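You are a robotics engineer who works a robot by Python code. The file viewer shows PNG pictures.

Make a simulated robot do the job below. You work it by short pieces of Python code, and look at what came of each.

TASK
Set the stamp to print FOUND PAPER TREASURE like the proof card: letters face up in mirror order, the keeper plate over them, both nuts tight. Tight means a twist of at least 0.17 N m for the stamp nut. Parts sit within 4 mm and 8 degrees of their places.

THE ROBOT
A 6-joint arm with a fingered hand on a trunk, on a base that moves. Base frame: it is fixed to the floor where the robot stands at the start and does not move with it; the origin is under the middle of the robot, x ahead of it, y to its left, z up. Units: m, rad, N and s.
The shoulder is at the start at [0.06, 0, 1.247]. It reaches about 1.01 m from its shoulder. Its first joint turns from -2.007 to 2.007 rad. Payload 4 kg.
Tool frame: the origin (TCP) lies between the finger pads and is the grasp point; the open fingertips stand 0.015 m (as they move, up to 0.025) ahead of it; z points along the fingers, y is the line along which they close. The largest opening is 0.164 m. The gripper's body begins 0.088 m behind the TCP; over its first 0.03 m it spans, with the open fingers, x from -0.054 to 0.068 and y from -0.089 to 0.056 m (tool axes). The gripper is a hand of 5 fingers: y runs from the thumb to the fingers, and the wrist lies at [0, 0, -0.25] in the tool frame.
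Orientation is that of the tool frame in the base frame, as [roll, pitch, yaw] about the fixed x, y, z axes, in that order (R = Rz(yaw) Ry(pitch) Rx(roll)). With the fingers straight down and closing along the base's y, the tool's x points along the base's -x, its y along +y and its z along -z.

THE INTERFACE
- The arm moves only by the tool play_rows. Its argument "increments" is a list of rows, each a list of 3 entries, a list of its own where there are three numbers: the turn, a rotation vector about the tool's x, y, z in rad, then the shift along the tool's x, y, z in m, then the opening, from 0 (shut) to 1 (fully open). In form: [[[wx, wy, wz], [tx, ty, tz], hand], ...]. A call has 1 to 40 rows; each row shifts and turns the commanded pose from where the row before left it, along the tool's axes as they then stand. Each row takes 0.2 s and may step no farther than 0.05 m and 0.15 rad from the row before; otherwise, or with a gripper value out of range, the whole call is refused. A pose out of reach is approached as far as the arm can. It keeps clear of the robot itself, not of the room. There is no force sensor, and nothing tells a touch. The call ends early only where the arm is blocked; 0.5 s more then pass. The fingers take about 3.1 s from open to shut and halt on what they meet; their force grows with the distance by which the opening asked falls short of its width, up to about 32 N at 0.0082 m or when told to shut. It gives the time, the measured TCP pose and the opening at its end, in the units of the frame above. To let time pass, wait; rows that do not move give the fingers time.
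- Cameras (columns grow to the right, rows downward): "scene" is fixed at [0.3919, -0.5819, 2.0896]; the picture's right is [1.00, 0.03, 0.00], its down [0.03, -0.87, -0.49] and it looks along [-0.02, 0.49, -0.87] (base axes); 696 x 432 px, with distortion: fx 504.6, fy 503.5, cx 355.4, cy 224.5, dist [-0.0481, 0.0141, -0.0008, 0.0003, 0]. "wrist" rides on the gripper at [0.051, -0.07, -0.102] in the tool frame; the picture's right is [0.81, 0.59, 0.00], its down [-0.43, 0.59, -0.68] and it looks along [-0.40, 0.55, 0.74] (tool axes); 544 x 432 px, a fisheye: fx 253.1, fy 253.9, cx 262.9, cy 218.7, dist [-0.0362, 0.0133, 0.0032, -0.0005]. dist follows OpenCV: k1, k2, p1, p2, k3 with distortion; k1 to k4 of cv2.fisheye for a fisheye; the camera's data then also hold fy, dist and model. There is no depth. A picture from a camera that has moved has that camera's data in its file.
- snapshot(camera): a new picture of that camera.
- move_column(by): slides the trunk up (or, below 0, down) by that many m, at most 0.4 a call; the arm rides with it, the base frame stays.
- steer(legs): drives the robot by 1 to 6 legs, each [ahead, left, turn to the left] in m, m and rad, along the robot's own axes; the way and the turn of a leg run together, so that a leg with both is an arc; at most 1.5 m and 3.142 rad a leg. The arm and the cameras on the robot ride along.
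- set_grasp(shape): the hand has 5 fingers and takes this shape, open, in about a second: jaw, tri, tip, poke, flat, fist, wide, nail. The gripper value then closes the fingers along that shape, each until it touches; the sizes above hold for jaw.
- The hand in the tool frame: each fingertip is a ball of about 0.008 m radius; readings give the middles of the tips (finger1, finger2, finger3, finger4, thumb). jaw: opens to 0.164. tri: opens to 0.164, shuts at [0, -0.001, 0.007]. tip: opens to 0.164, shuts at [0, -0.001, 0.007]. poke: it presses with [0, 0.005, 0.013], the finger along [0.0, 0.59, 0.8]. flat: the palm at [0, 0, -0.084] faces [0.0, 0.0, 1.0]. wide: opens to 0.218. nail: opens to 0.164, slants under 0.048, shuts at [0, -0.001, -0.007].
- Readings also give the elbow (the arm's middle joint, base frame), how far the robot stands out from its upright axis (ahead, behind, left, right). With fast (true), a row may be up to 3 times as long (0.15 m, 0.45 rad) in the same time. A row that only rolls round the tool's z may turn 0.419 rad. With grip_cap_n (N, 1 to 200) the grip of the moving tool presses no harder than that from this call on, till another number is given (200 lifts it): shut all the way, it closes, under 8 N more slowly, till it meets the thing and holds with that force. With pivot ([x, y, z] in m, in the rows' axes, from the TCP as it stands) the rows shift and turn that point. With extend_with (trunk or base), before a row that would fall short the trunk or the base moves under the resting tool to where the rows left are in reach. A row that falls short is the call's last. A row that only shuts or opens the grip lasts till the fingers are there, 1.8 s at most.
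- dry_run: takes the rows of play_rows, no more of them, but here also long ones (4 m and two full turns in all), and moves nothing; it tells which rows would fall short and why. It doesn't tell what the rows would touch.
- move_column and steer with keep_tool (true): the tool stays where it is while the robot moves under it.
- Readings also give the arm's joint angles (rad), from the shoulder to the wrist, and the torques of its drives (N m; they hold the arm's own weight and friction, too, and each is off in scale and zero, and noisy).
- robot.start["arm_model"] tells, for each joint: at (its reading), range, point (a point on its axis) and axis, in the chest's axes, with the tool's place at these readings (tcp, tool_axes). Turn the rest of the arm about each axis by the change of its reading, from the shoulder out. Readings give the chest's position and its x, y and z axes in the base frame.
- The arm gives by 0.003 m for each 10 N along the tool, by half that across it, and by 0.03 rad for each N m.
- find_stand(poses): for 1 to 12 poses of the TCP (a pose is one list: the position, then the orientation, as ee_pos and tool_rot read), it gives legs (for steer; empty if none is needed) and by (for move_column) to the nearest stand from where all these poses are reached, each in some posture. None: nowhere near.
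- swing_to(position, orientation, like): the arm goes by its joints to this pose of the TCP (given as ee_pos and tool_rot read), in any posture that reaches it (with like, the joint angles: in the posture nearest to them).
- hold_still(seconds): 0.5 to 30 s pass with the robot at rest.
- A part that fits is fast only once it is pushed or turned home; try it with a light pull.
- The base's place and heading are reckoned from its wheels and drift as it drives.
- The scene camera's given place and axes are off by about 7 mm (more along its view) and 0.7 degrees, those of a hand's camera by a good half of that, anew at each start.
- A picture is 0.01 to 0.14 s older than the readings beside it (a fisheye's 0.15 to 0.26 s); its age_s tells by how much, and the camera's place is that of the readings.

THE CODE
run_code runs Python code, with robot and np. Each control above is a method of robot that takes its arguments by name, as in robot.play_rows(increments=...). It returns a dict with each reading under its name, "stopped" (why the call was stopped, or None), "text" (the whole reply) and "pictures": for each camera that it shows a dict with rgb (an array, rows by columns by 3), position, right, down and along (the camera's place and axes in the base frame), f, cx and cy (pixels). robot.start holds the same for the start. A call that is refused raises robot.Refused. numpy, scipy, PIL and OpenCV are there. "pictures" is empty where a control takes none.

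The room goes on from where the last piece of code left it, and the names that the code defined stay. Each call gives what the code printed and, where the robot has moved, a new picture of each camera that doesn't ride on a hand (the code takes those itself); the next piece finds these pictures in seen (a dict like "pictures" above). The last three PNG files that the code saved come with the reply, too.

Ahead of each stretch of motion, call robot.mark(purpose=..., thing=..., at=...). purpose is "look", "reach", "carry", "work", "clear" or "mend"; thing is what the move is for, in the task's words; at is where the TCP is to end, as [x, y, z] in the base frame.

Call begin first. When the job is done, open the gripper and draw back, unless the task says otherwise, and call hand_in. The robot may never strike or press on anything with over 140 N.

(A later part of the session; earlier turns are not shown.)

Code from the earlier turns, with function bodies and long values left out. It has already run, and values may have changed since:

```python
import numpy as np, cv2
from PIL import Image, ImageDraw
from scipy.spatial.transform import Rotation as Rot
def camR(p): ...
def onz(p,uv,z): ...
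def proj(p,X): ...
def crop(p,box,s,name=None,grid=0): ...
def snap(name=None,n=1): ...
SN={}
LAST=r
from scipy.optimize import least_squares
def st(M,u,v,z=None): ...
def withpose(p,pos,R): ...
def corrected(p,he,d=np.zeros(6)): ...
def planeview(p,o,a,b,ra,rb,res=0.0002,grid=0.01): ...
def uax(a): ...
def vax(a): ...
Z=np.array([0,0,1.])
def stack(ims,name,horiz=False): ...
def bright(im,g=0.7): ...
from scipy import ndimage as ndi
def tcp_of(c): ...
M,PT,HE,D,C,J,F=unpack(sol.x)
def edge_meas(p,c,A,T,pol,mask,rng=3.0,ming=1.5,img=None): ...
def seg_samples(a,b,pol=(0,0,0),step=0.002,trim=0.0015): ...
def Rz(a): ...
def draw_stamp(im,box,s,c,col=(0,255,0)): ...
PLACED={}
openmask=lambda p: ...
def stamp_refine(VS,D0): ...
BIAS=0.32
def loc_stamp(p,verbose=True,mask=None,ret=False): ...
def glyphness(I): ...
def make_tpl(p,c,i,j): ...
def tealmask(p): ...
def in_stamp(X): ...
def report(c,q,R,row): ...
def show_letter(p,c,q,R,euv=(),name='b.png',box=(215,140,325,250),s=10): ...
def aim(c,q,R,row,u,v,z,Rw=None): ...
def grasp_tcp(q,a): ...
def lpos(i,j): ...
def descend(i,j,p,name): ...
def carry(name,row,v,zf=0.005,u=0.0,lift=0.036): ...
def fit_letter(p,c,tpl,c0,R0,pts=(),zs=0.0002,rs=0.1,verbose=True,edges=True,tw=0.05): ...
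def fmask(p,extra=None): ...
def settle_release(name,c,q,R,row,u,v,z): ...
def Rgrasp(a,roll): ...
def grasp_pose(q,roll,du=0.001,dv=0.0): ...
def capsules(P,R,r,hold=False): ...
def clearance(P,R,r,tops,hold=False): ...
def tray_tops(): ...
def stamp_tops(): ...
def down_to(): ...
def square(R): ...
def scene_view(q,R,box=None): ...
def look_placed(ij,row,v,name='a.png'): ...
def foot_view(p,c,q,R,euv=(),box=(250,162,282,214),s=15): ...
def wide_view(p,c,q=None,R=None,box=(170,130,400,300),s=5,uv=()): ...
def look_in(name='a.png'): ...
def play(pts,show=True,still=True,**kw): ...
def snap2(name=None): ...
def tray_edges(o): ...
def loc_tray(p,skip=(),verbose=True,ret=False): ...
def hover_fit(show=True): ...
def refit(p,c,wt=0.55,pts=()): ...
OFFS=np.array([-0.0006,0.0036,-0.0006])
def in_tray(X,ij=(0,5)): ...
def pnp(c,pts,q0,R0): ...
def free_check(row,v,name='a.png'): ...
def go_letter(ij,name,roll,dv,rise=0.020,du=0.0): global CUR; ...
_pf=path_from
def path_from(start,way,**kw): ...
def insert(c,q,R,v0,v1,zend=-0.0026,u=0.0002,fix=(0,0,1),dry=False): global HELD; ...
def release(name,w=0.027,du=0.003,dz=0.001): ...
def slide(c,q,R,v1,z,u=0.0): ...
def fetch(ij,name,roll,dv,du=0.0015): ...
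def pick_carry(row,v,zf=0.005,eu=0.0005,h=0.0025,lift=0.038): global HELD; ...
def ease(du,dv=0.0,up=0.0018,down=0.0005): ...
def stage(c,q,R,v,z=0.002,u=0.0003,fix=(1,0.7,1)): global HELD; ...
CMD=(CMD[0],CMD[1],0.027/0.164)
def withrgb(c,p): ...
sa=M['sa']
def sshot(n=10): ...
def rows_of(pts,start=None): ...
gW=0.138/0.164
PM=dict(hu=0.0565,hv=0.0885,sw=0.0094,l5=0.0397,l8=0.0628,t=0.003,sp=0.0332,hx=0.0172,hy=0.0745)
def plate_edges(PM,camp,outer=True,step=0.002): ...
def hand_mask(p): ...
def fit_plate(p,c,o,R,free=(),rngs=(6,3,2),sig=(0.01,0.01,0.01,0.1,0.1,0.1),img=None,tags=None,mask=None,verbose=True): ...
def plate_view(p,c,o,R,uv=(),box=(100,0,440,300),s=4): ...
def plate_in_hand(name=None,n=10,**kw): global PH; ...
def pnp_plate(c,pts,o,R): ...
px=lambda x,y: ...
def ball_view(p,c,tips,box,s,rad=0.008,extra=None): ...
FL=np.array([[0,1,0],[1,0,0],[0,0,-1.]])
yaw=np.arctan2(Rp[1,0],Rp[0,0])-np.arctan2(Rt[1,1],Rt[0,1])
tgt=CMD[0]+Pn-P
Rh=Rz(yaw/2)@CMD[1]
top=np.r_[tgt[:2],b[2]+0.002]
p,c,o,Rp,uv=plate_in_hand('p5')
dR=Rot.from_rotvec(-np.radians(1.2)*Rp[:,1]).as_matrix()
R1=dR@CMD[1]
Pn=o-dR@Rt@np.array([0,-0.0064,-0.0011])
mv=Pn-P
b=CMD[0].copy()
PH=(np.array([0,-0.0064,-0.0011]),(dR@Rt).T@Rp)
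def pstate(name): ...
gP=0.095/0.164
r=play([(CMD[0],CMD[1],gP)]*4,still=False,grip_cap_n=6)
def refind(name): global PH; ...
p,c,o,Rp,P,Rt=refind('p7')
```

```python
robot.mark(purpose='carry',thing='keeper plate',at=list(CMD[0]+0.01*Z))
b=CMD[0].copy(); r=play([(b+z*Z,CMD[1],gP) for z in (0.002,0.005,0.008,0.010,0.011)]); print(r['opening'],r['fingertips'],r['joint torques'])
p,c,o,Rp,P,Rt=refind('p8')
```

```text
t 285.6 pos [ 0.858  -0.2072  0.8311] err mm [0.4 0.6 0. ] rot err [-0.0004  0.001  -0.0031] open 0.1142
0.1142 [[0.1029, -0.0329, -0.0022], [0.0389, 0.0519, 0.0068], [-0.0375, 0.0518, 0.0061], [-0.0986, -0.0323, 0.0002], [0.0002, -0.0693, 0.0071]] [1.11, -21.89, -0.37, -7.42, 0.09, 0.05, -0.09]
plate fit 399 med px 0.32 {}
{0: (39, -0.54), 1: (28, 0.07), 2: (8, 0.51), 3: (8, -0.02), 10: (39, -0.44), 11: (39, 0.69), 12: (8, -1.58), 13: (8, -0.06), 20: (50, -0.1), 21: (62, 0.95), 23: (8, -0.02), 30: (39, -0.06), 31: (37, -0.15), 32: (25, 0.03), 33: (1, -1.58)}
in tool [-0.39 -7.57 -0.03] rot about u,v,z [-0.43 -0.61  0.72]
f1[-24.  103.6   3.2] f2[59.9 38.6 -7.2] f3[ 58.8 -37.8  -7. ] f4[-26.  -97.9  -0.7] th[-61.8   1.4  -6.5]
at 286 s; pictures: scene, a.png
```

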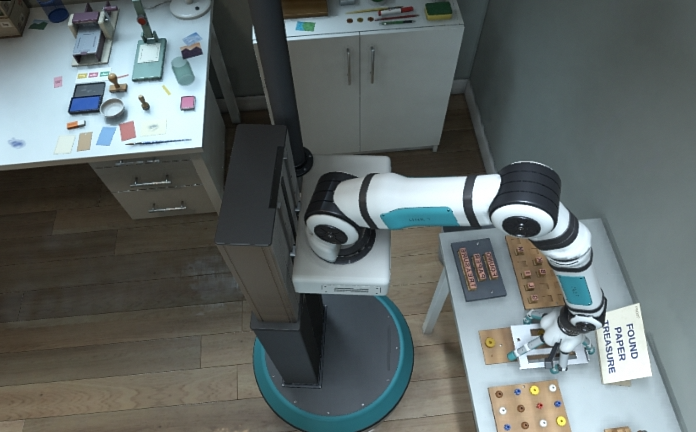

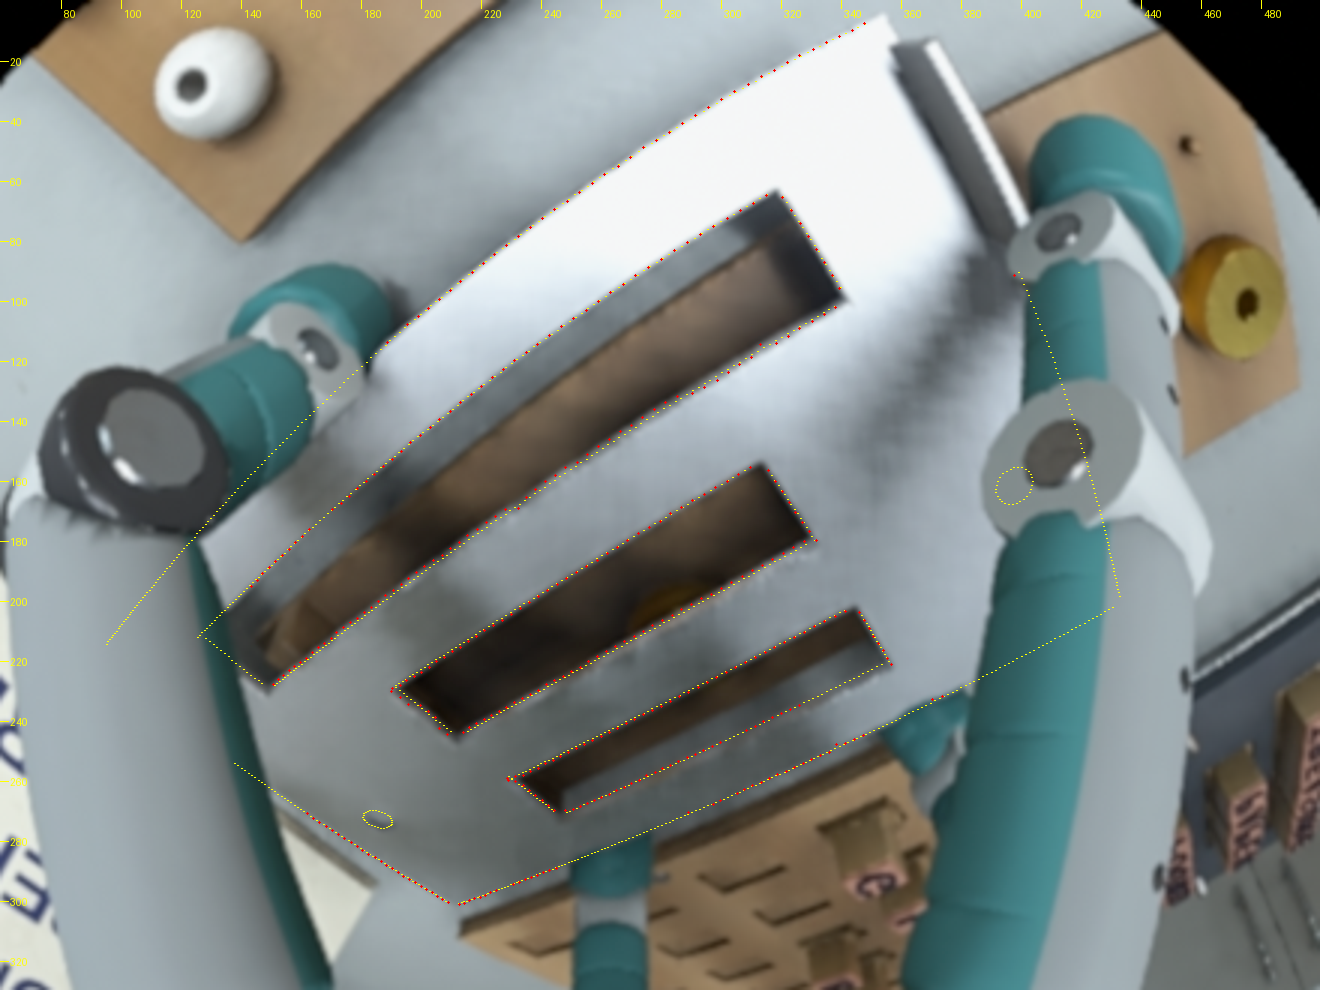

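```python
Rw=Rz(sa)@Rot.from_rotvec([0,np.radians(0.5),0]).as_matrix(); Rs=Rw@PH[1].T
tgt=st(M,0,0,M['sz']+0.01825+0.003+0.007)-Rs@PH[0]-OFFS; print(tgt)
robot.mark(purpose='carry',thing='keeper plate',at=list(tgt))
b=CMD[0].copy(); zc=0.860
pre=[(b+z*Z,CMD[1],gP) for z in (0.004,0.012)]
way=[(np.r_[b[:2],zc],CMD[1],gP),(np.r_[tgt[:2],zc],Rs,gP),(tgt+0.012*Z,Rs,gP)]
pts=_pf(pre[-1],way,vmax=0.024,wmax=0.11,r=0.01)+[(tgt+z*Z,Rs,gP) for z in (0.006,0.002,0.0)]
for a_,R_,_ in pts: print(a_.round(3),round(np.degrees(np.arctan2(R_[1,1],R_[0,1]))),end='; ')
```

```text
[ 0.70675919 -0.00136346  0.83896521]
[ 0.858 -0.208  0.847] 96; [ 0.856 -0.205  0.86 ] 95; [ 0.845 -0.19   0.86 ] 88; [ 0.834 -0.176  0.86 ] 82; [ 0.823 -0.161  0.86 ] 76; [ 0.813 -0.146  0.86 ] 70; [ 0.802 -0.131  0.86 ] 64; [ 0.791 -0.117  0.86 ] 58; [ 0.78  -0.102  0.86 ] 52; [ 0.769 -0.087  0.86 ] 45; [ 0.759 -0.072  0.86 ] 39; [ 0.748 -0.057  0.86 ] 33; [ 0.737 -0.043  0.86 ] 27; [ 0.726 -0.028  0.86 ] 21; [ 0.715 -0.013  0.86 ] 15; [ 0.708 -0.003  0.859] 10; [ 0.707 -0.001  0.853] 10; [ 0.707 -0.001  0.851] 10; [ 0.707 -0.001  0.845] 10; [ 0.707 -0.001  0.841] 10; [ 0.707 -0.001  0.839] 10;
at 286 s; pictures: none, as the robot has not moved
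```

```python
r=play(pre+pts); print(r['opening'],r['fingertips'],r['joint torques'],r['joint angles'])
p,c,o,Rp,P,Rt=refind('p9'); print(in_stamp(o)*1e3,np.degrees(Rot.from_matrix(Rz(sa).T@Rp).as_rotvec()))
stack([bright(crop(p,(60,0,500,330),3.5,None,20),0.75)],'b.png',True)
```

```text
t 291.0 pos [0.7069 0.0011 0.84  ] err mm [0.1 2.5 1. ] rot err [ 0.0011 -0.0027 -0.0019] open 0.1141
0.1141 [[0.1029, -0.0329, -0.0022], [0.0397, 0.0505, 0.0068], [-0.0377, 0.0512, 0.0062], [-0.0986, -0.0323, 0.0002], [0.0002, -0.0693, 0.0071]] [1.49, -17.4, 0.28, -3.6, 0.04, 0.03, -0.05] [-0.206, 0.749, 0.0, 2.194, 0.04, 0.215, -0.007]
plate fit 382 med px 0.46 {}
{0: (34, 0.95), 1: (36, 0.03), 2: (8, 0.17), 3: (7, 0.17), 10: (36, -0.24), 11: (37, -0.44), 12: (8, -1.41), 13: (7, 0.11), 20: (41, -0.57), 21: (62, 0.54), 23: (8, -0.08), 30: (39, 0.13), 31: (34, -0.48), 32: (25, 0.15)}
in tool [-0.18 -7.78 -0.89] rot about u,v,z [ 0.43 -2.27  0.94]
f1[-23.4 103.5   1.5] f2[ 58.6  38.9 -10.3] f3[ 58.  -38.5  -9.1] f4[-26.1 -98.    0.7] th[-61.8   1.3  -5.6]
[-0.72682725  1.88597592 29.96896168] [ 0.86125694 -1.28977256  0.25737113]
at 291 s; pictures: scene, a.png, b.png
```

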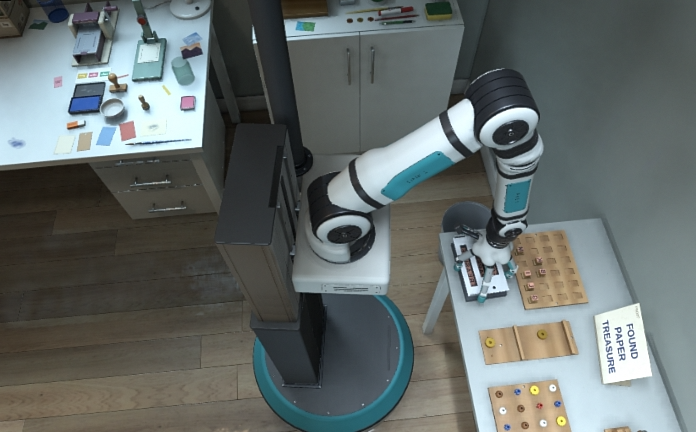

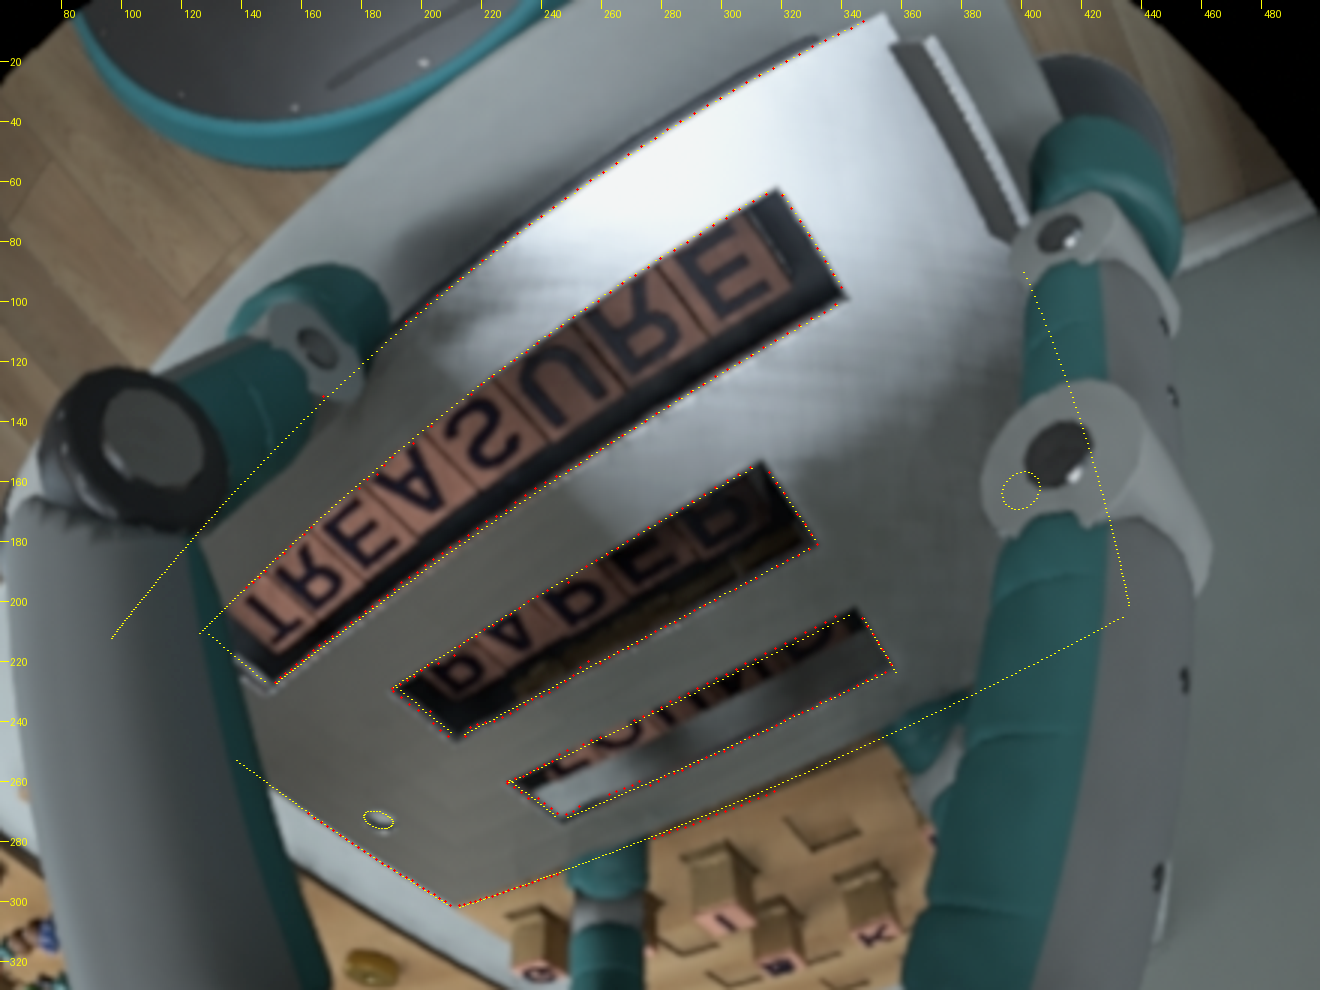

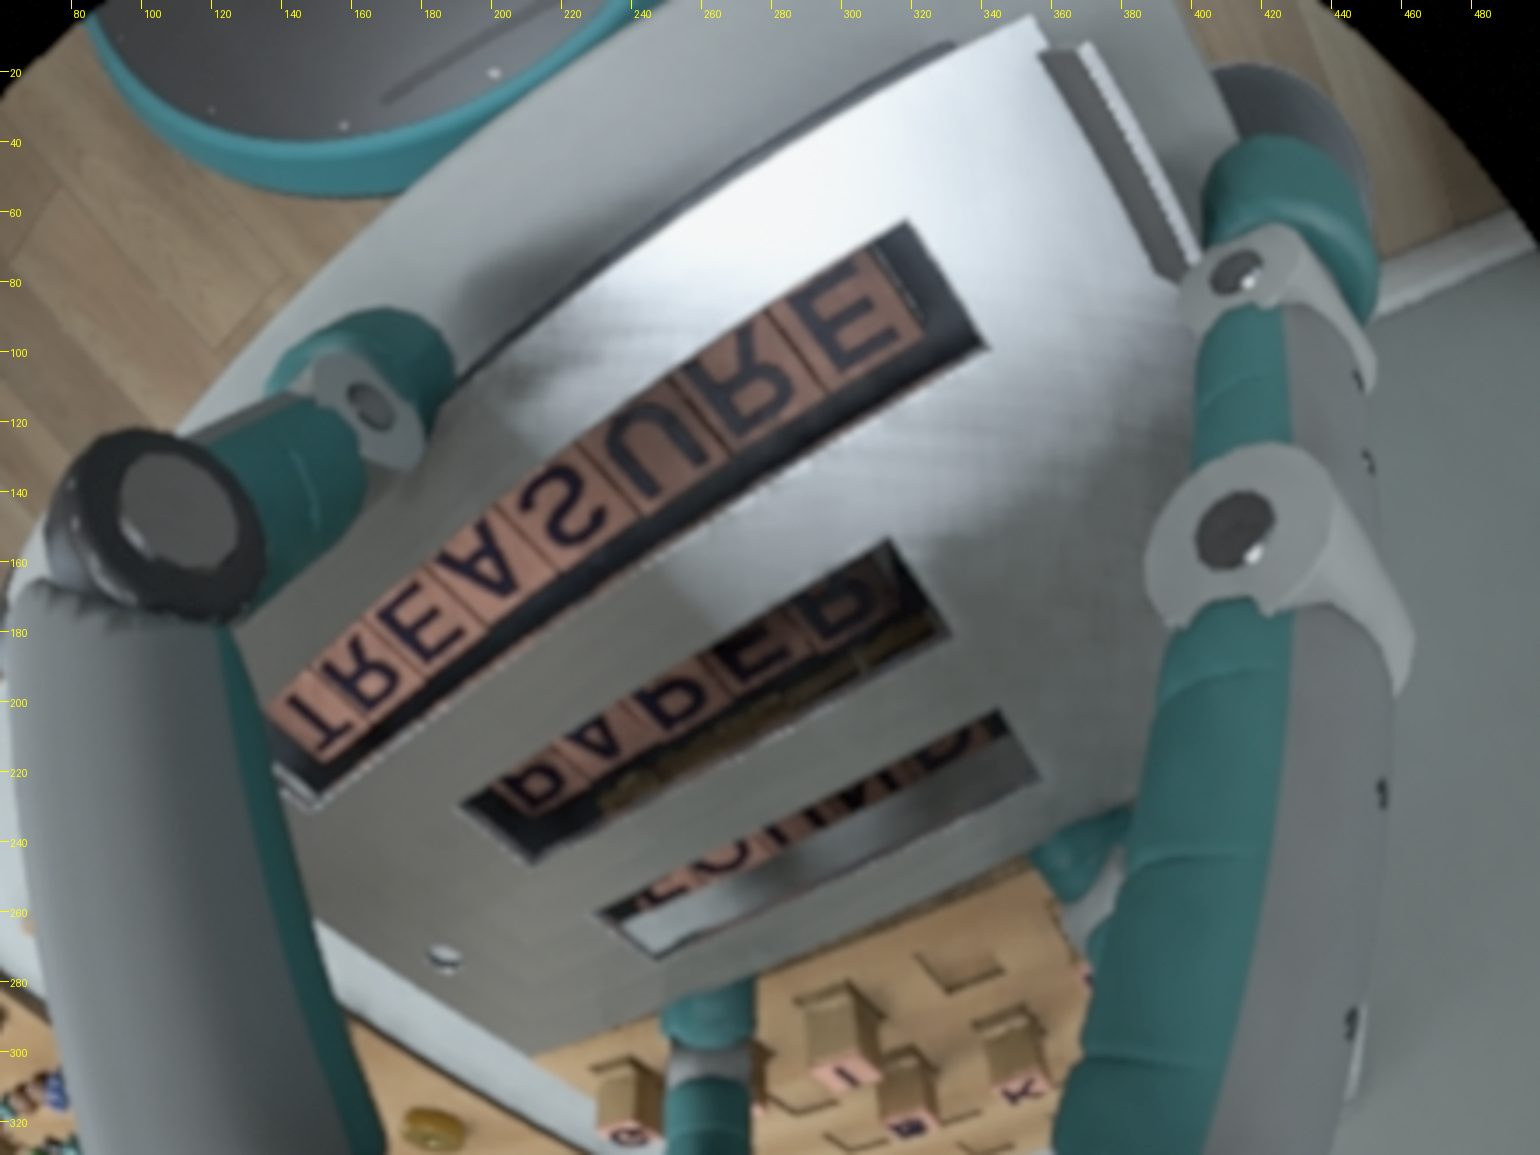

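```python
print(BIAS)
INIT={'p0':([-0.41,-5.62,27.3],[0.19,0.74,0.14]),'p1':([0.03,-5.58,4.56],[0.08,0.3,0.15]),'p4':([-3.7,-22.33,16.55],[-0.04,0.52,-2.35]),'p5':([-0.07,-7.16,17.65],[-0.06,0.84,-0.03]),'p6':([-0.83,-7.03,0.17],[-0.02,1.39,-0.15]),'p7':([-1.13,-6.93,-0.47],[-0.23,0.14,0.1]),'p8':([-0.39,-7.57,-0.03],[-0.43,-0.61,0.72])}
def tool_pose(k,x):
    c=corrected(SN[k],HE); P,Rt=tcp_of(c); return c,P+Rt@np.array(x[:3]),Rt@FL@Rot.from_rotvec(x[3:6]).as_matrix()
XP={k:np.r_[np.array(a_)*1e-3,np.radians(b_)] for k,(a_,b_) in INIT.items()}
free=('sw','l5','l8','t','hu','sp'); y=np.zeros(len(free)+1); y[-1]=BIAS*1e-3
def chroma(p):
    a=p['rgb'].astype(np.float32); return np.repeat((60*np.log((a[...,2]+12)/(a[...,0]+12)))[...,None]*3,3,-1)
for it in range(2):
    DAT=[]
    for k in XP:
        c_,o_,R_=tool_pose(k,XP[k]); camp=R_.T@(c_['position']-o_); A0,T0_,N0,tg=plate_edges(PM,camp); J=[]
        for f_ in free:
            p2=dict(PM); p2[f_]+=1e-7; J.append((plate_edges(p2,camp)[0]-A0)/1e-7)
        A1=A0+sum(j*d for j,d in zip(J,y)); i,uv,n,g=edge_meas(SN[k],c_,o_+A1@R_.T,T0_@R_.T,0*N0,hand_mask(SN[k]),2.5,4)
        gray=SN[k]['rgb'].mean(-1); sg=np.sign(ndi.map_coordinates(gray,(uv+1.2*n).T[::-1],order=1)-ndi.map_coordinates(gray,(uv-1.2*n).T[::-1],order=1))
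        DAT.append((k,A0[i],[j[i] for j in J],uv,n,np.minimum(g/10,1),sg,tg[i]))
    def f(z):
        out=[]
        for m,(k,A0,J,uv,n,w,sg,tg) in enumerate(DAT):
            c_,o_,R_=tool_pose(k,z[7+6*m:13+6*m]); A1=A0+sum(j*d for j,d in zip(J,z[:6])); out.append((((proj(c_,o_+A1@R_.T)-uv)*n).sum(1)+z[6]*1e3*sg)*w/0.3)
        return np.concatenate(out)
    s=least_squares(f,np.concatenate([y]+list(XP.values())),x_scale=1e-3,loss='cauchy'); y=s.x[:7]
    for m,k in enumerate(XP): XP[k]=s.x[7+6*m:13+6*m]
print({f_:round((PM[f_]+d)*1e3,2) for f_,d in zip(free,y)},'bias',y[6]*1e3,np.median(np.abs(s.fun))*0.3)
for k in XP: print(k,(XP[k][:3]*1e3).round(2),np.degrees(XP[k][3:]).round(2))
tg=np.concatenate([d[7] for d in DAT]); print({int(t):round(float(np.median(s.fun[tg==t])*0.3),2) for t in np.unique(tg)})
```

```text
0.32
{'sw': np.float64(9.41), 'l5': np.float64(40.21), 'l8': np.float64(63.63), 't': np.float64(3.13), 'hu': np.float64(55.93), 'sp': np.float64(33.24)} bias -0.09732697073306881 0.11341135130658869
p0 [-0.21 -5.64 27.82] [ 0.01 -0.25  0.23]
p1 [ 0.28 -5.63  4.88] [-0.01 -0.44  0.23]
p4 [ -3.53 -22.36  17.02] [-0.02 -0.26 -2.2 ]
p5 [ 0.13 -7.21 17.98] [-0.1   0.1   0.06]
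p6 [-0.57 -7.03  0.39] [-0.08  0.82 -0.01]
p7 [-0.89 -6.97 -0.32] [-0.24 -0.45  0.24]
p8 [-0.17 -7.66 -0.03] [-0.51 -1.    0.86]
{0: 0.0, 1: 0.0, 2: -1.18, 3: -0.09, 10: -0.0, 11: 0.0, 12: -1.77, 13: 0.01, 20: 0.01, 21: -0.3, 22: -1.51, 23: -0.0, 30: -0.0, 31: -0.02, 32: 0.08, 33: 0.11}
at 291 s; pictures: none, as the robot has not moved
```

```python
for f_,d in zip(free,y): PM[f_]+=d
PH=(XP['p8'][:3].copy(),FL@Rot.from_rotvec(XP['p8'][3:]).as_matrix()); PH8=PH
GT=[0,1,3,10,11,13,20,21,23,30,31,32]
ZT=0.0178
gu,gv=np.meshgrid(np.arange(-0.0408,-0.0232,0.0005),np.arange(-0.0615,0.0615,0.0005),indexing='ij')
XT=np.array([st(M,u,v,M['sz']+ZT) for u,v in zip(gu.ravel(),gv.ravel())])
def samp(img,c,X): uv=proj(c,X); return ndi.map_coordinates(img,[uv[:,1],uv[:,0]],order=1)
REF=np.log(samp(SN['d0']['rgb'][...,0].astype(np.float32),C['d0'],XT)+5).reshape(gu.shape)
def hp(a,w,s=6): return a-ndi.gaussian_filter(a*w,s)/(ndi.gaussian_filter(w*1.0,s)+1e-6)
def through(c,o,R,X,margin=0.0008):
    cp=R.T@(c['position']-o); Xp=(X-o)@R; ok=np.ones(len(X),bool)
    for z in (0,-PM['t']):
        t=(z-cp[2])/(Xp[:,2]-cp[2]); Q=cp+t[:,None]*(Xp-cp)
        ok&=(t>1)|((np.abs(Q[:,0]+PM['sp'])<PM['sw']-margin)&(np.abs(Q[:,1])<PM['l8']-margin))
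    return ok
def align(name,sig=(0.002,0.002,0.002,0.02,0.02,0.02),new=True):
    global PH
    p=snap(name,10) if new else SN[name]; c=corrected(p,HE); P,Rt=tcp_of(c)
    o,Rp,uv=fit_plate(p,c,P+Rt@PH[0],Rt@PH[1],rngs=(2.5,1.5),tags=GT,sig=sig); PH=(Rt.T@(o-P),Rt.T@Rp)
    print('in tool',(PH[0]*1e3).round(2),np.degrees(Rot.from_matrix(FL.T@PH[1]).as_rotvec()).round(2))
    hm=ndi.binary_erosion(hand_mask(p),iterations=2); red=p['rgb'][...,0].astype(np.float32); x=np.zeros(6); S0=st(M,-M['sp'],0,M['sz']+ZT)
    mv=lambda x,X:S0+(X-S0)@Rot.from_rotvec(x[3:]).as_matrix().T+x[:3]
    for sg in (2.5,1.2,0.6):
        X=mv(x,XT); ij=proj(c,X).round().astype(int); w=(through(c,o,Rp,X)&~hm[ij[:,1],ij[:,0]]).reshape(gu.shape)
        bl=lambda a:ndi.gaussian_filter(a*w,sg)/(ndi.gaussian_filter(w*1.0,sg)+1e-6); r0=hp(bl(REF),w,10)[w]; r0/=r0.std()
        def f(x):
            a=hp(bl(np.log(samp(red,c,mv(x,XT))+5).reshape(gu.shape)),w,10)[w]; return np.r_[(a/a.std()-r0)*0.5,x/np.array([.003,.003,.0008,.003,.003,.02])]
        s=least_squares(f,x,x_scale=[1e-3]*3+[0.01]*3,jac=lambda x:np.array([(f(x+h)-f(x-h))/(2*h.sum()) for h in np.diag([5e-5]*3+[1e-3]*3)]).T); x=s.x
    print('stamp shift',(x[:3]*1e3).round(2),np.degrees(x[3:]).round(2),'rms',(s.fun[:-6].std()*2).round(2),'cover',w.mean().round(2))
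    dR=Rot.from_rotvec(x[3:]).as_matrix(); inv=lambda X:S0+dR.T@(X-S0-x[:3])
    c2=withpose(p,inv(c['position']),dR.T@camR(c)); o2,R2=inv(o),dR.T@Rp
    print('plate on stamp u,v,z(top)',(in_stamp(o2)*1e3).round(2),'rot',np.degrees(Rot.from_matrix(Rz(sa).T@R2).as_rotvec()).round(2),'actual-cmd',((tcp_of(c2)[0]-CMD[0])*1e3).round(1))
    box=(120,40,380,290); s_=5; im=bright(crop(p,box,s_,None,20),0.7); d=ImageDraw.Draw(im)
    for (row,k),v in PLACED.items():
        v+=0.0008 if row==2 else 0; cs=[st(M,(1-row)*M['sp']+a_*0.008,v+b_*0.0075,M['sz']+ZT) for a_,b_ in ((1,1),(1,-1),(-1,-1),(-1,1))]
        for j in range(4):
            for u_,v_ in proj(c2,seg_samples(cs[j],cs[(j+1)%4],step=0.001,trim=0)[0]): d.point(((u_-box[0]+.5)*s_,(v_-box[1]+.5)*s_),fill=(0,255,255))
    for u_,v_ in proj(c2,o2+plate_edges(PM,R2.T@(c2['position']-o2),step=0.001)[0]@R2.T): d.point(((u_-box[0]+.5)*s_,(v_-box[1]+.5)*s_),fill=(255,255,0))
    for u_,v_ in proj(c2,seg_samples(st(M,-M['bn'],-M['bv']),st(M,-M['bn'],M['bv']),step=0.001)[0]): d.point(((u_-box[0]+.5)*s_,(v_-box[1]+.5)*s_),fill=(0,255,0))
    im.save('a.png'); return p,c2,o2,R2
p,c,o,Rp=align('p9',new=False)
```

```text
plate fit 335 med px 0.26 {}
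{0: (37, 0.22), 1: (15, -0.01), 2: (4, 0.0), 3: (7, 0.06), 10: (34, 0.11), 11: (13, -0.97), 12: (2, 0.0), 13: (7, 0.08), 20: (43, -0.25), 21: (62, 0.08), 23: (8, -0.18), 30: (38, 0.24), 31: (40, -0.19), 32: (25, 0.1)}
in tool [-0.05 -7.95 -0.77] [-0.13 -0.93  0.93]
stamp shift [-1.07 -0.12  0.46] [ 0.02  0.06 -0.06] rms 0.36 cover 0.89
plate on stamp u,v,z(top) [ 0.16  1.99 29.43] rot [ 0.27 -0.01  0.32] actual-cmd [-0.4  5.3 -0.1]
at 291 s; pictures: a.png
```

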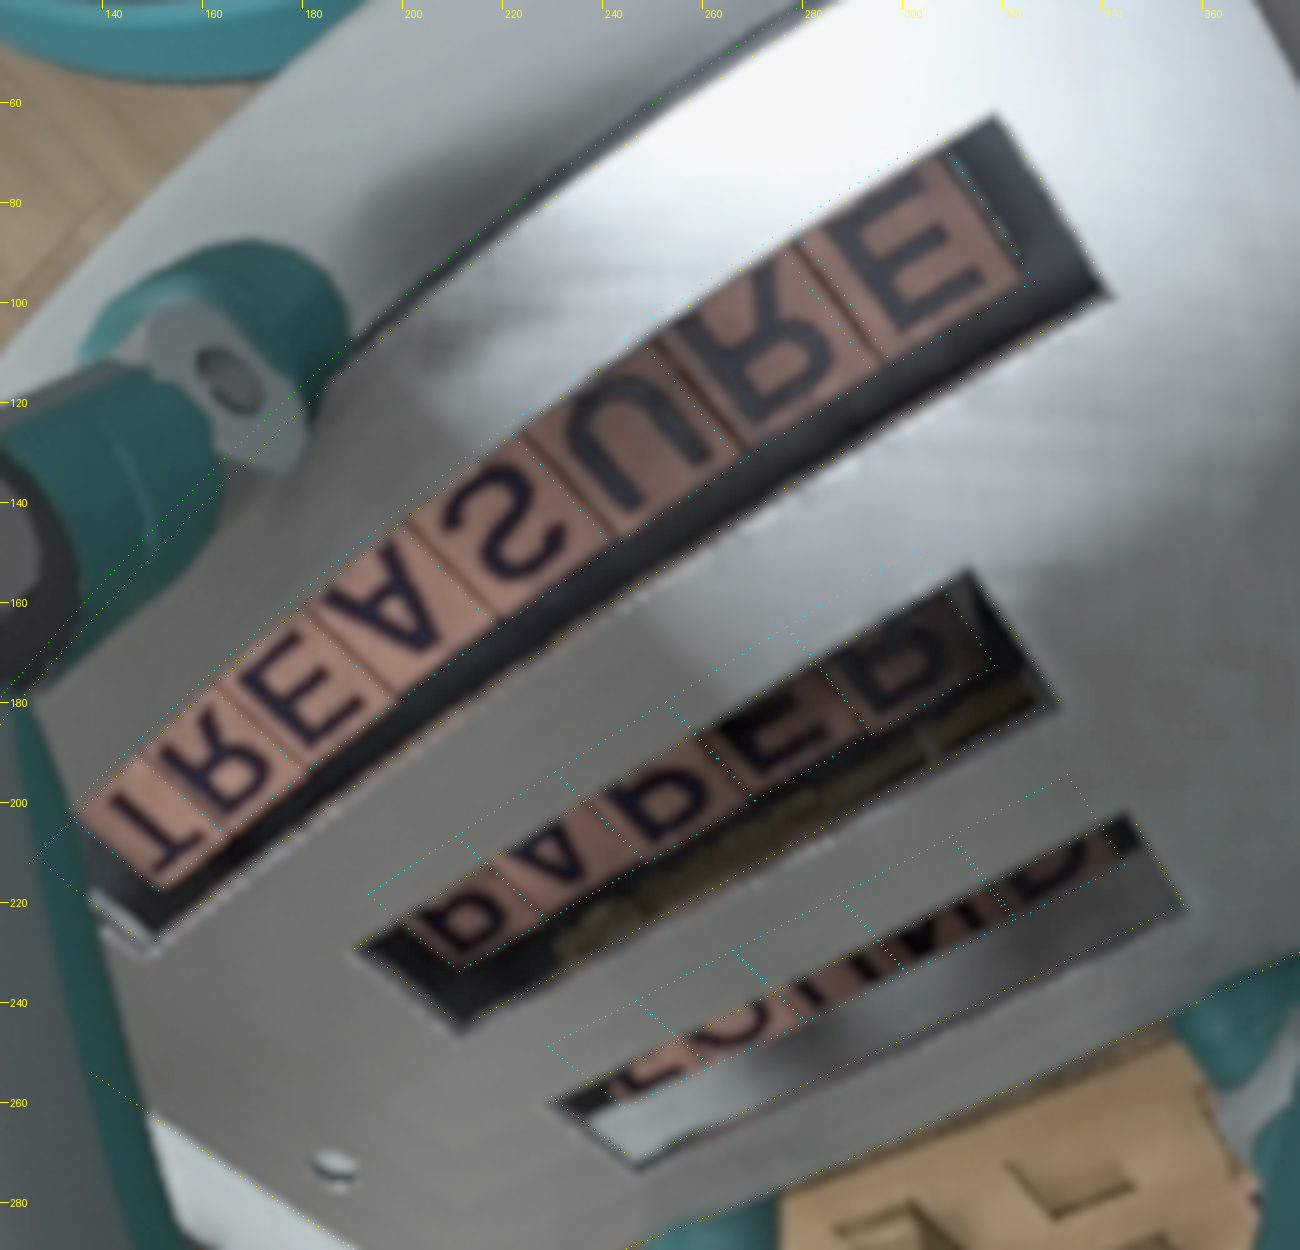

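```python
def paim(c,o,Rp,u,v,z,Rw=None):
    P,Rt=tcp_of(c); Rw=Rz(sa) if Rw is None else Rw; dR=Rw@Rp.T
    return (CMD[0]+st(M,u,v,M['sz']+z)+dR@(P-o)-P,dR@CMD[1],gP)
W=[paim(c,o,Rp,0,0,z) for z in (0.027,0.0243,0.0236)]
robot.mark(purpose='carry',thing='keeper plate',at=list(W[-1][0])); r=play(W); print(r['opening'],r['joint torques'])
p,c,o,Rp=align('p10')
```

```text
t 291.8 pos [ 7.069e-01 -7.000e-04  8.347e-01] err mm [-0.1  2.7  1.6] rot err [ 0.0051  0.0019 -0.0033] open 0.1141
0.1141 [0.76, -16.75, 0.2, -4.09, 0.05, 0.13, -0.13]
plate fit 362 med px 0.38 {}
{0: (27, 1.28), 1: (27, -0.37), 2: (7, 0.0), 3: (8, 0.28), 10: (38, 0.71), 11: (34, -0.8), 12: (3, 0.0), 13: (8, 0.47), 20: (35, -0.03), 21: (62, -0.18), 23: (8, -0.67), 30: (37, 0.12), 31: (43, -0.01), 32: (25, -0.06)}
in tool [-0.05 -8.11 -1.63] [ 0.69 -1.41  0.98]
stamp shift [ 0.28  0.57 -0.72] [ 0.09  0.05 -0.02] rms 0.41 cover 0.94
plate on stamp u,v,z(top) [-0.84 -1.18 25.69] rot [ 1.03 -0.42 -0.31] actual-cmd [-0.9  4.   1.1]
at 292 s; pictures: scene, a.png
```

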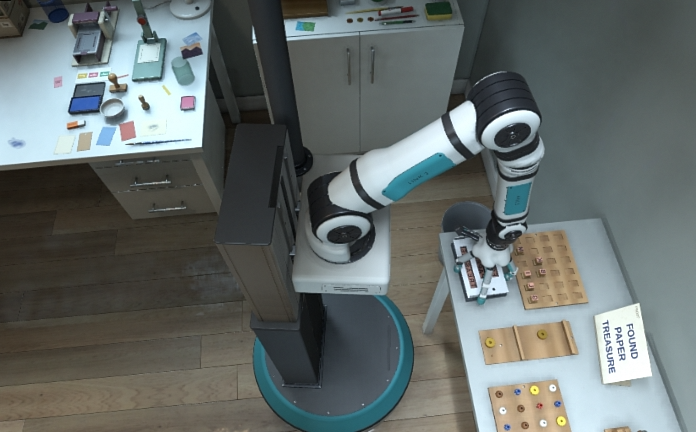

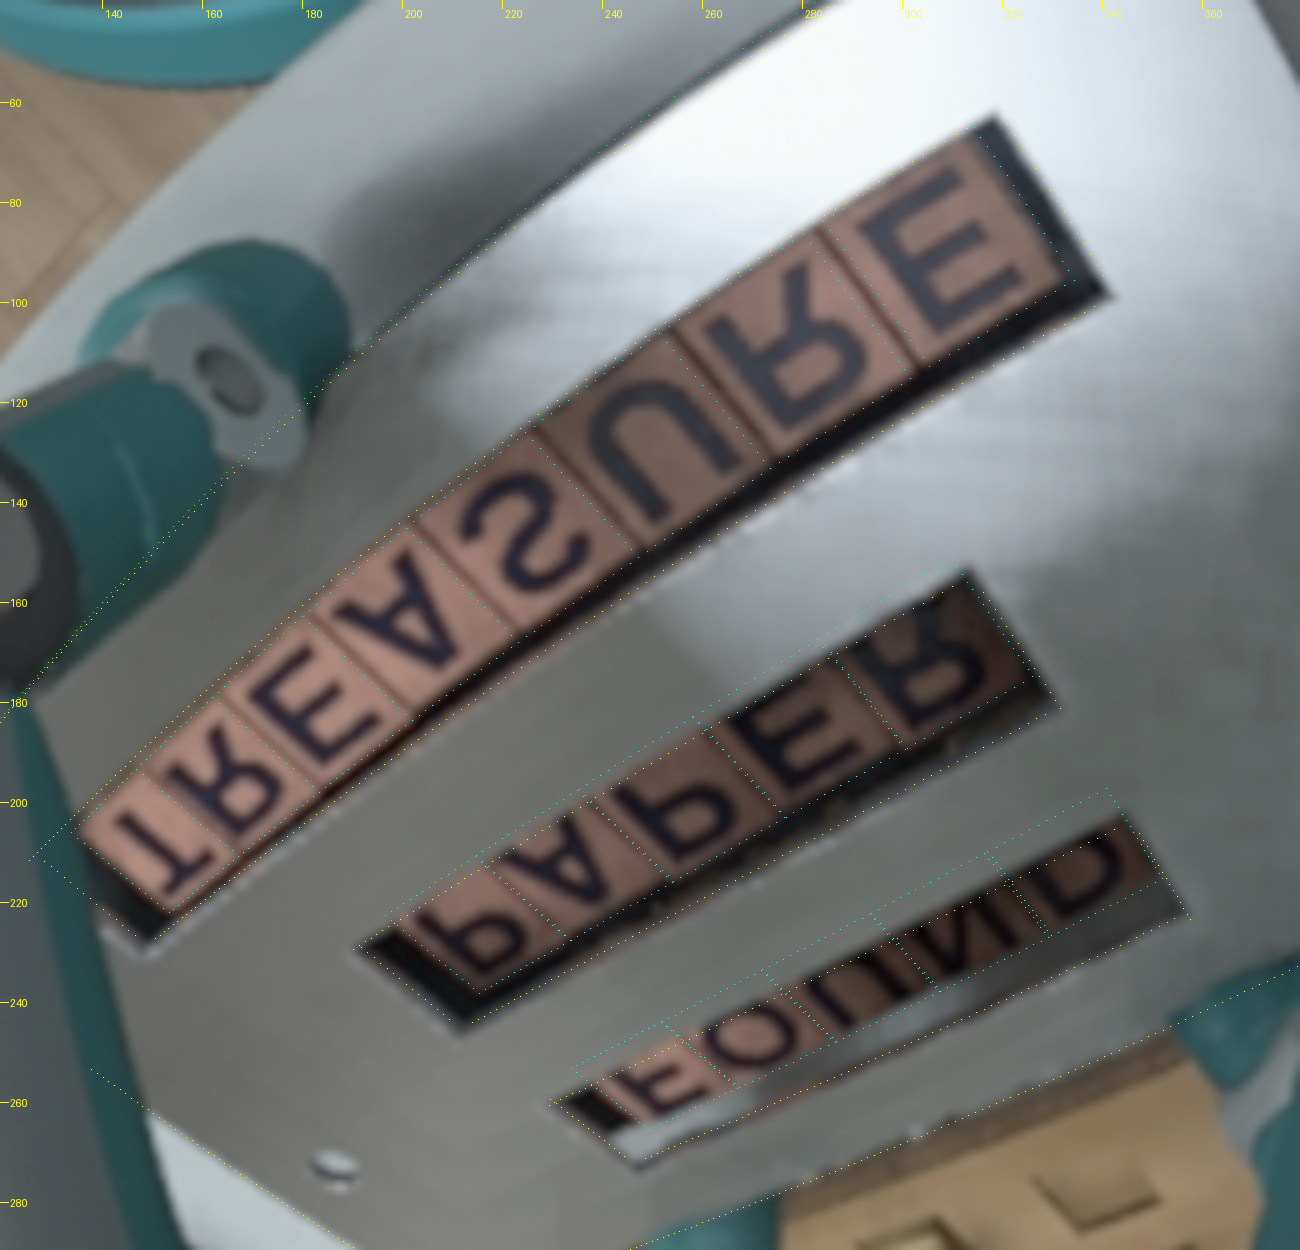

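```python
TS=(0.0002,0.0002,0.0001,0.001,0.001,0.002)
PH=PH8; p,c,o,Rp=align('p10',sig=TS,new=False)
cc=withrgb(c,p); im=bright(planeview(cc,st(M,0,0,M['sz']+ZT),-vax(sa),-uax(sa),(-0.07,0.07),(-0.048,0.05),res=0.0001),0.55); d=ImageDraw.Draw(im)
for X in o+plate_edges(PM,np.array([0,0,100.]),outer=False,step=0.0005)[0]@Rp.T:
    u_,v_,_=in_stamp(X); d.point(((0.07-v_)/0.0001,(0.048-u_)/0.0001),fill=(255,255,0))
im.save('b.png')
```

```text
plate fit 327 med px 0.26 {}
{0: (36, 0.28), 1: (15, 0.09), 2: (5, 0.0), 3: (8, -0.19), 10: (37, 0.17), 11: (11, -1.36), 12: (1, 0.0), 13: (8, 0.17), 20: (38, -0.19), 21: (62, -0.07), 23: (8, -0.08), 30: (38, 0.36), 31: (35, -0.2), 32: (25, 0.06)}
in tool [-0.09 -7.9  -0.7 ] [-0.12 -1.07  0.99]
stamp shift [ 0.28  0.56 -0.77] [0.03 0.06 0.05] rms 0.41 cover 0.93
plate on stamp u,v,z(top) [-0.65 -1.25 24.83] rot [ 0.28 -0.09 -0.37] actual-cmd [-0.8  4.   1.1]
at 292 s; pictures: a.png, b.png
```

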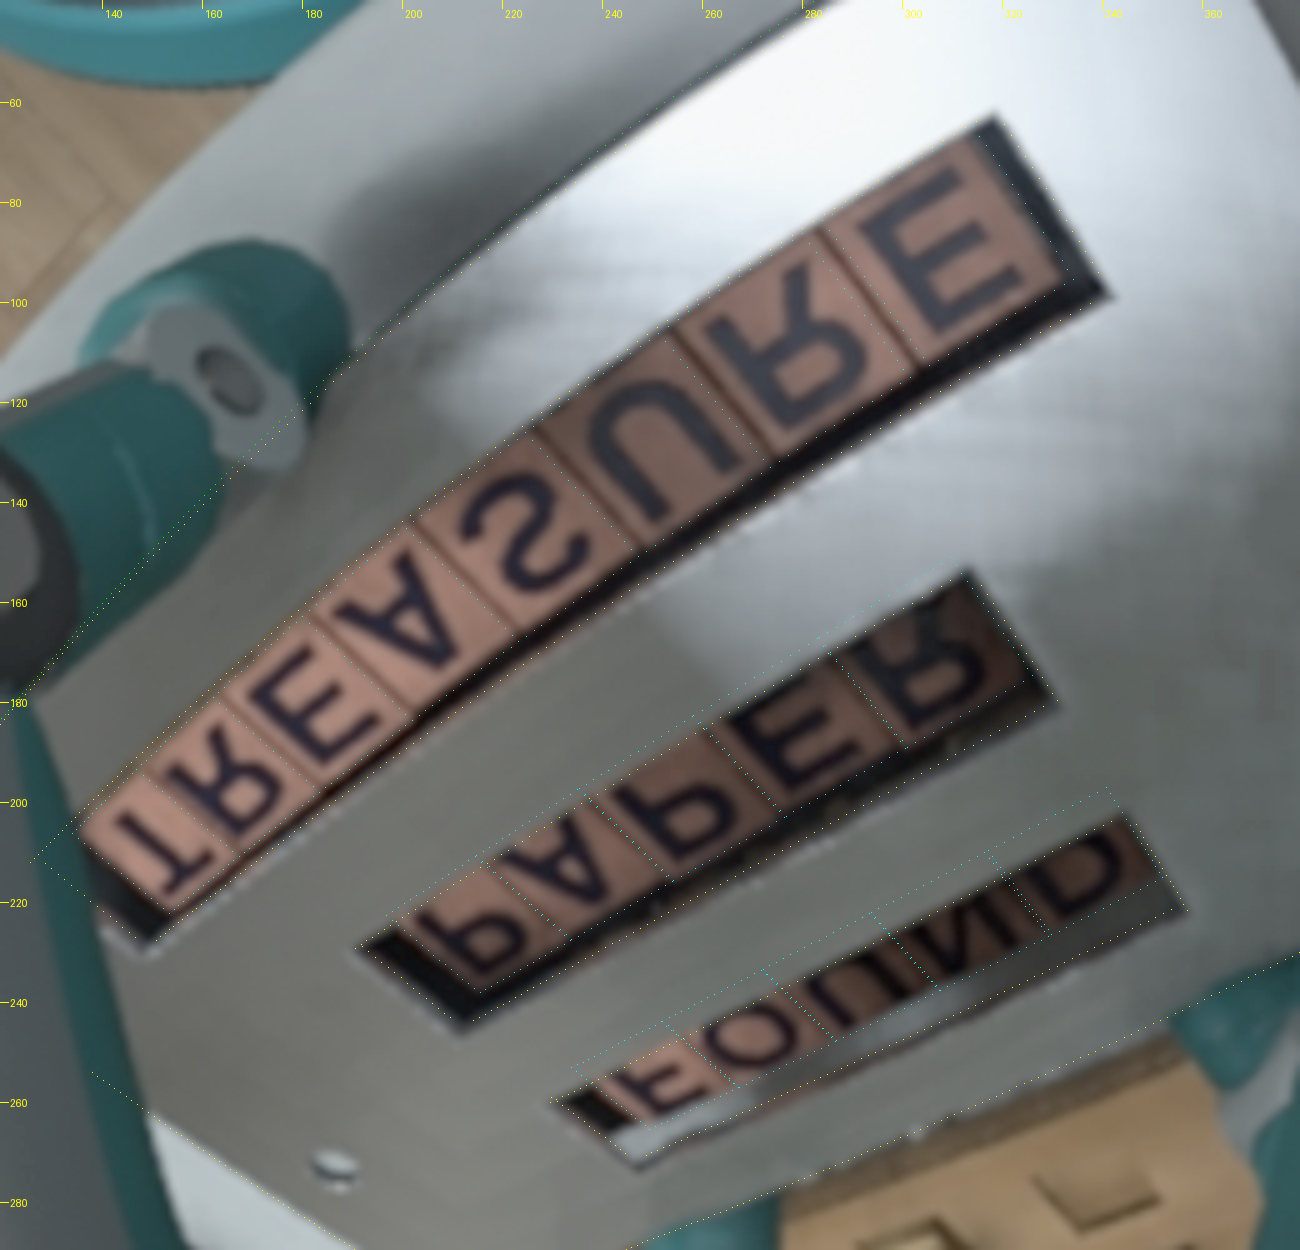

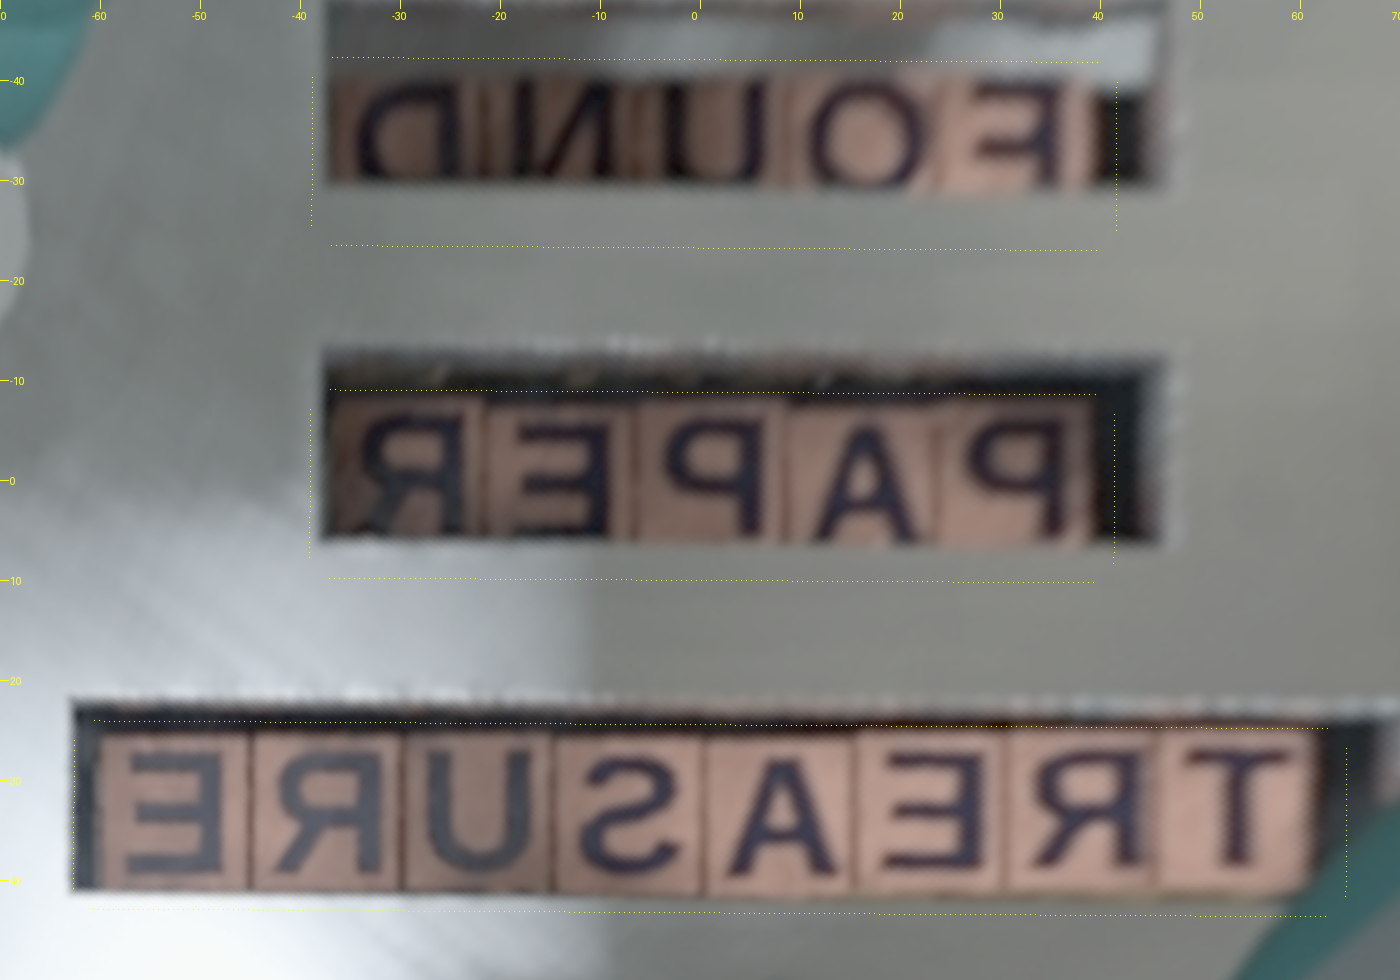

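```python
for b_,t_ in (((324.5,151.0),(327.7,158.7)),((112.2,201.3),(107.8,208.3))):
    B=onz(C['d0'],b_,M['sz']).ravel(); print('base',(in_stamp(B)*1e3).round(1),[ (z,(in_stamp(onz(C['d0'],t_,M['sz']+z*1e-3).ravel())*1e3).round(1)[:2].tolist()) for z in (8,10,12,14)])
W=[paim(c,o,Rp,0.0,-0.0001,z) for z in (0.0238,0.0215,0.019,0.0172)]
robot.mark(purpose='carry',thing='keeper plate',at=list(W[-1][0])); r=play(W); print(r['opening'],r['joint torques'],r['fingertips'])
p=snap('p11',10); stack([bright(crop(p,(60,0,500,330),3.5,None,20),0.75)],'b.png',True)
p,c,o,Rp=align('p11',sig=TS,new=False)
```

```text
base [17.4 74.2  0. ] [(8, [17.9, 74.5]), (10, [16.7, 74.2]), (12, [15.5, 74.0]), (14, [14.3, 73.8])]
base [ 17.  -75.4   0. ] [(8, [17.0, -75.0]), (10, [15.8, -72.6]), (12, [14.6, -70.2]), (14, [13.4, -67.8])]
t 292.9 pos [7.078e-01 3.000e-04 8.268e-01] err mm [0.4 2.4 1.3] rot err [ 0.0008 -0.0033 -0.0037] open 0.1141
0.1141 [0.57, -16.54, -0.12, -2.97, 0.06, 0.34, -0.13] [[0.1029, -0.0329, -0.0022], [0.0397, 0.0505, 0.0068], [-0.0377, 0.0512, 0.0062], [-0.0986, -0.0323, 0.0002], [0.0002, -0.0693, 0.0071]]
plate fit 275 med px 0.37 {}
{0: (27, 0.36), 1: (11, -0.99), 2: (6, 0.0), 3: (5, -0.05), 10: (25, 0.23), 11: (9, 0.16), 12: (6, 0.0), 13: (5, 0.35), 20: (27, -0.42), 21: (47, -1.25), 23: (8, -0.2), 30: (38, 0.33), 31: (36, -0.13), 32: (25, 0.07)}
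in tool [-0.11 -8.03 -0.72] [-0.09 -1.01  0.88]
stamp shift [ 0.87 -0.79 -1.14] [-0.29  0.14  0.23] rms 0.51 cover 0.94
plate on stamp u,v,z(top) [ 0.08  0.02 17.75] rot [ 0.09 -0.24  0.01] actual-cmd [-0.7  4.2  1.7]
at 293 s; pictures: scene, b.png, a.png
```

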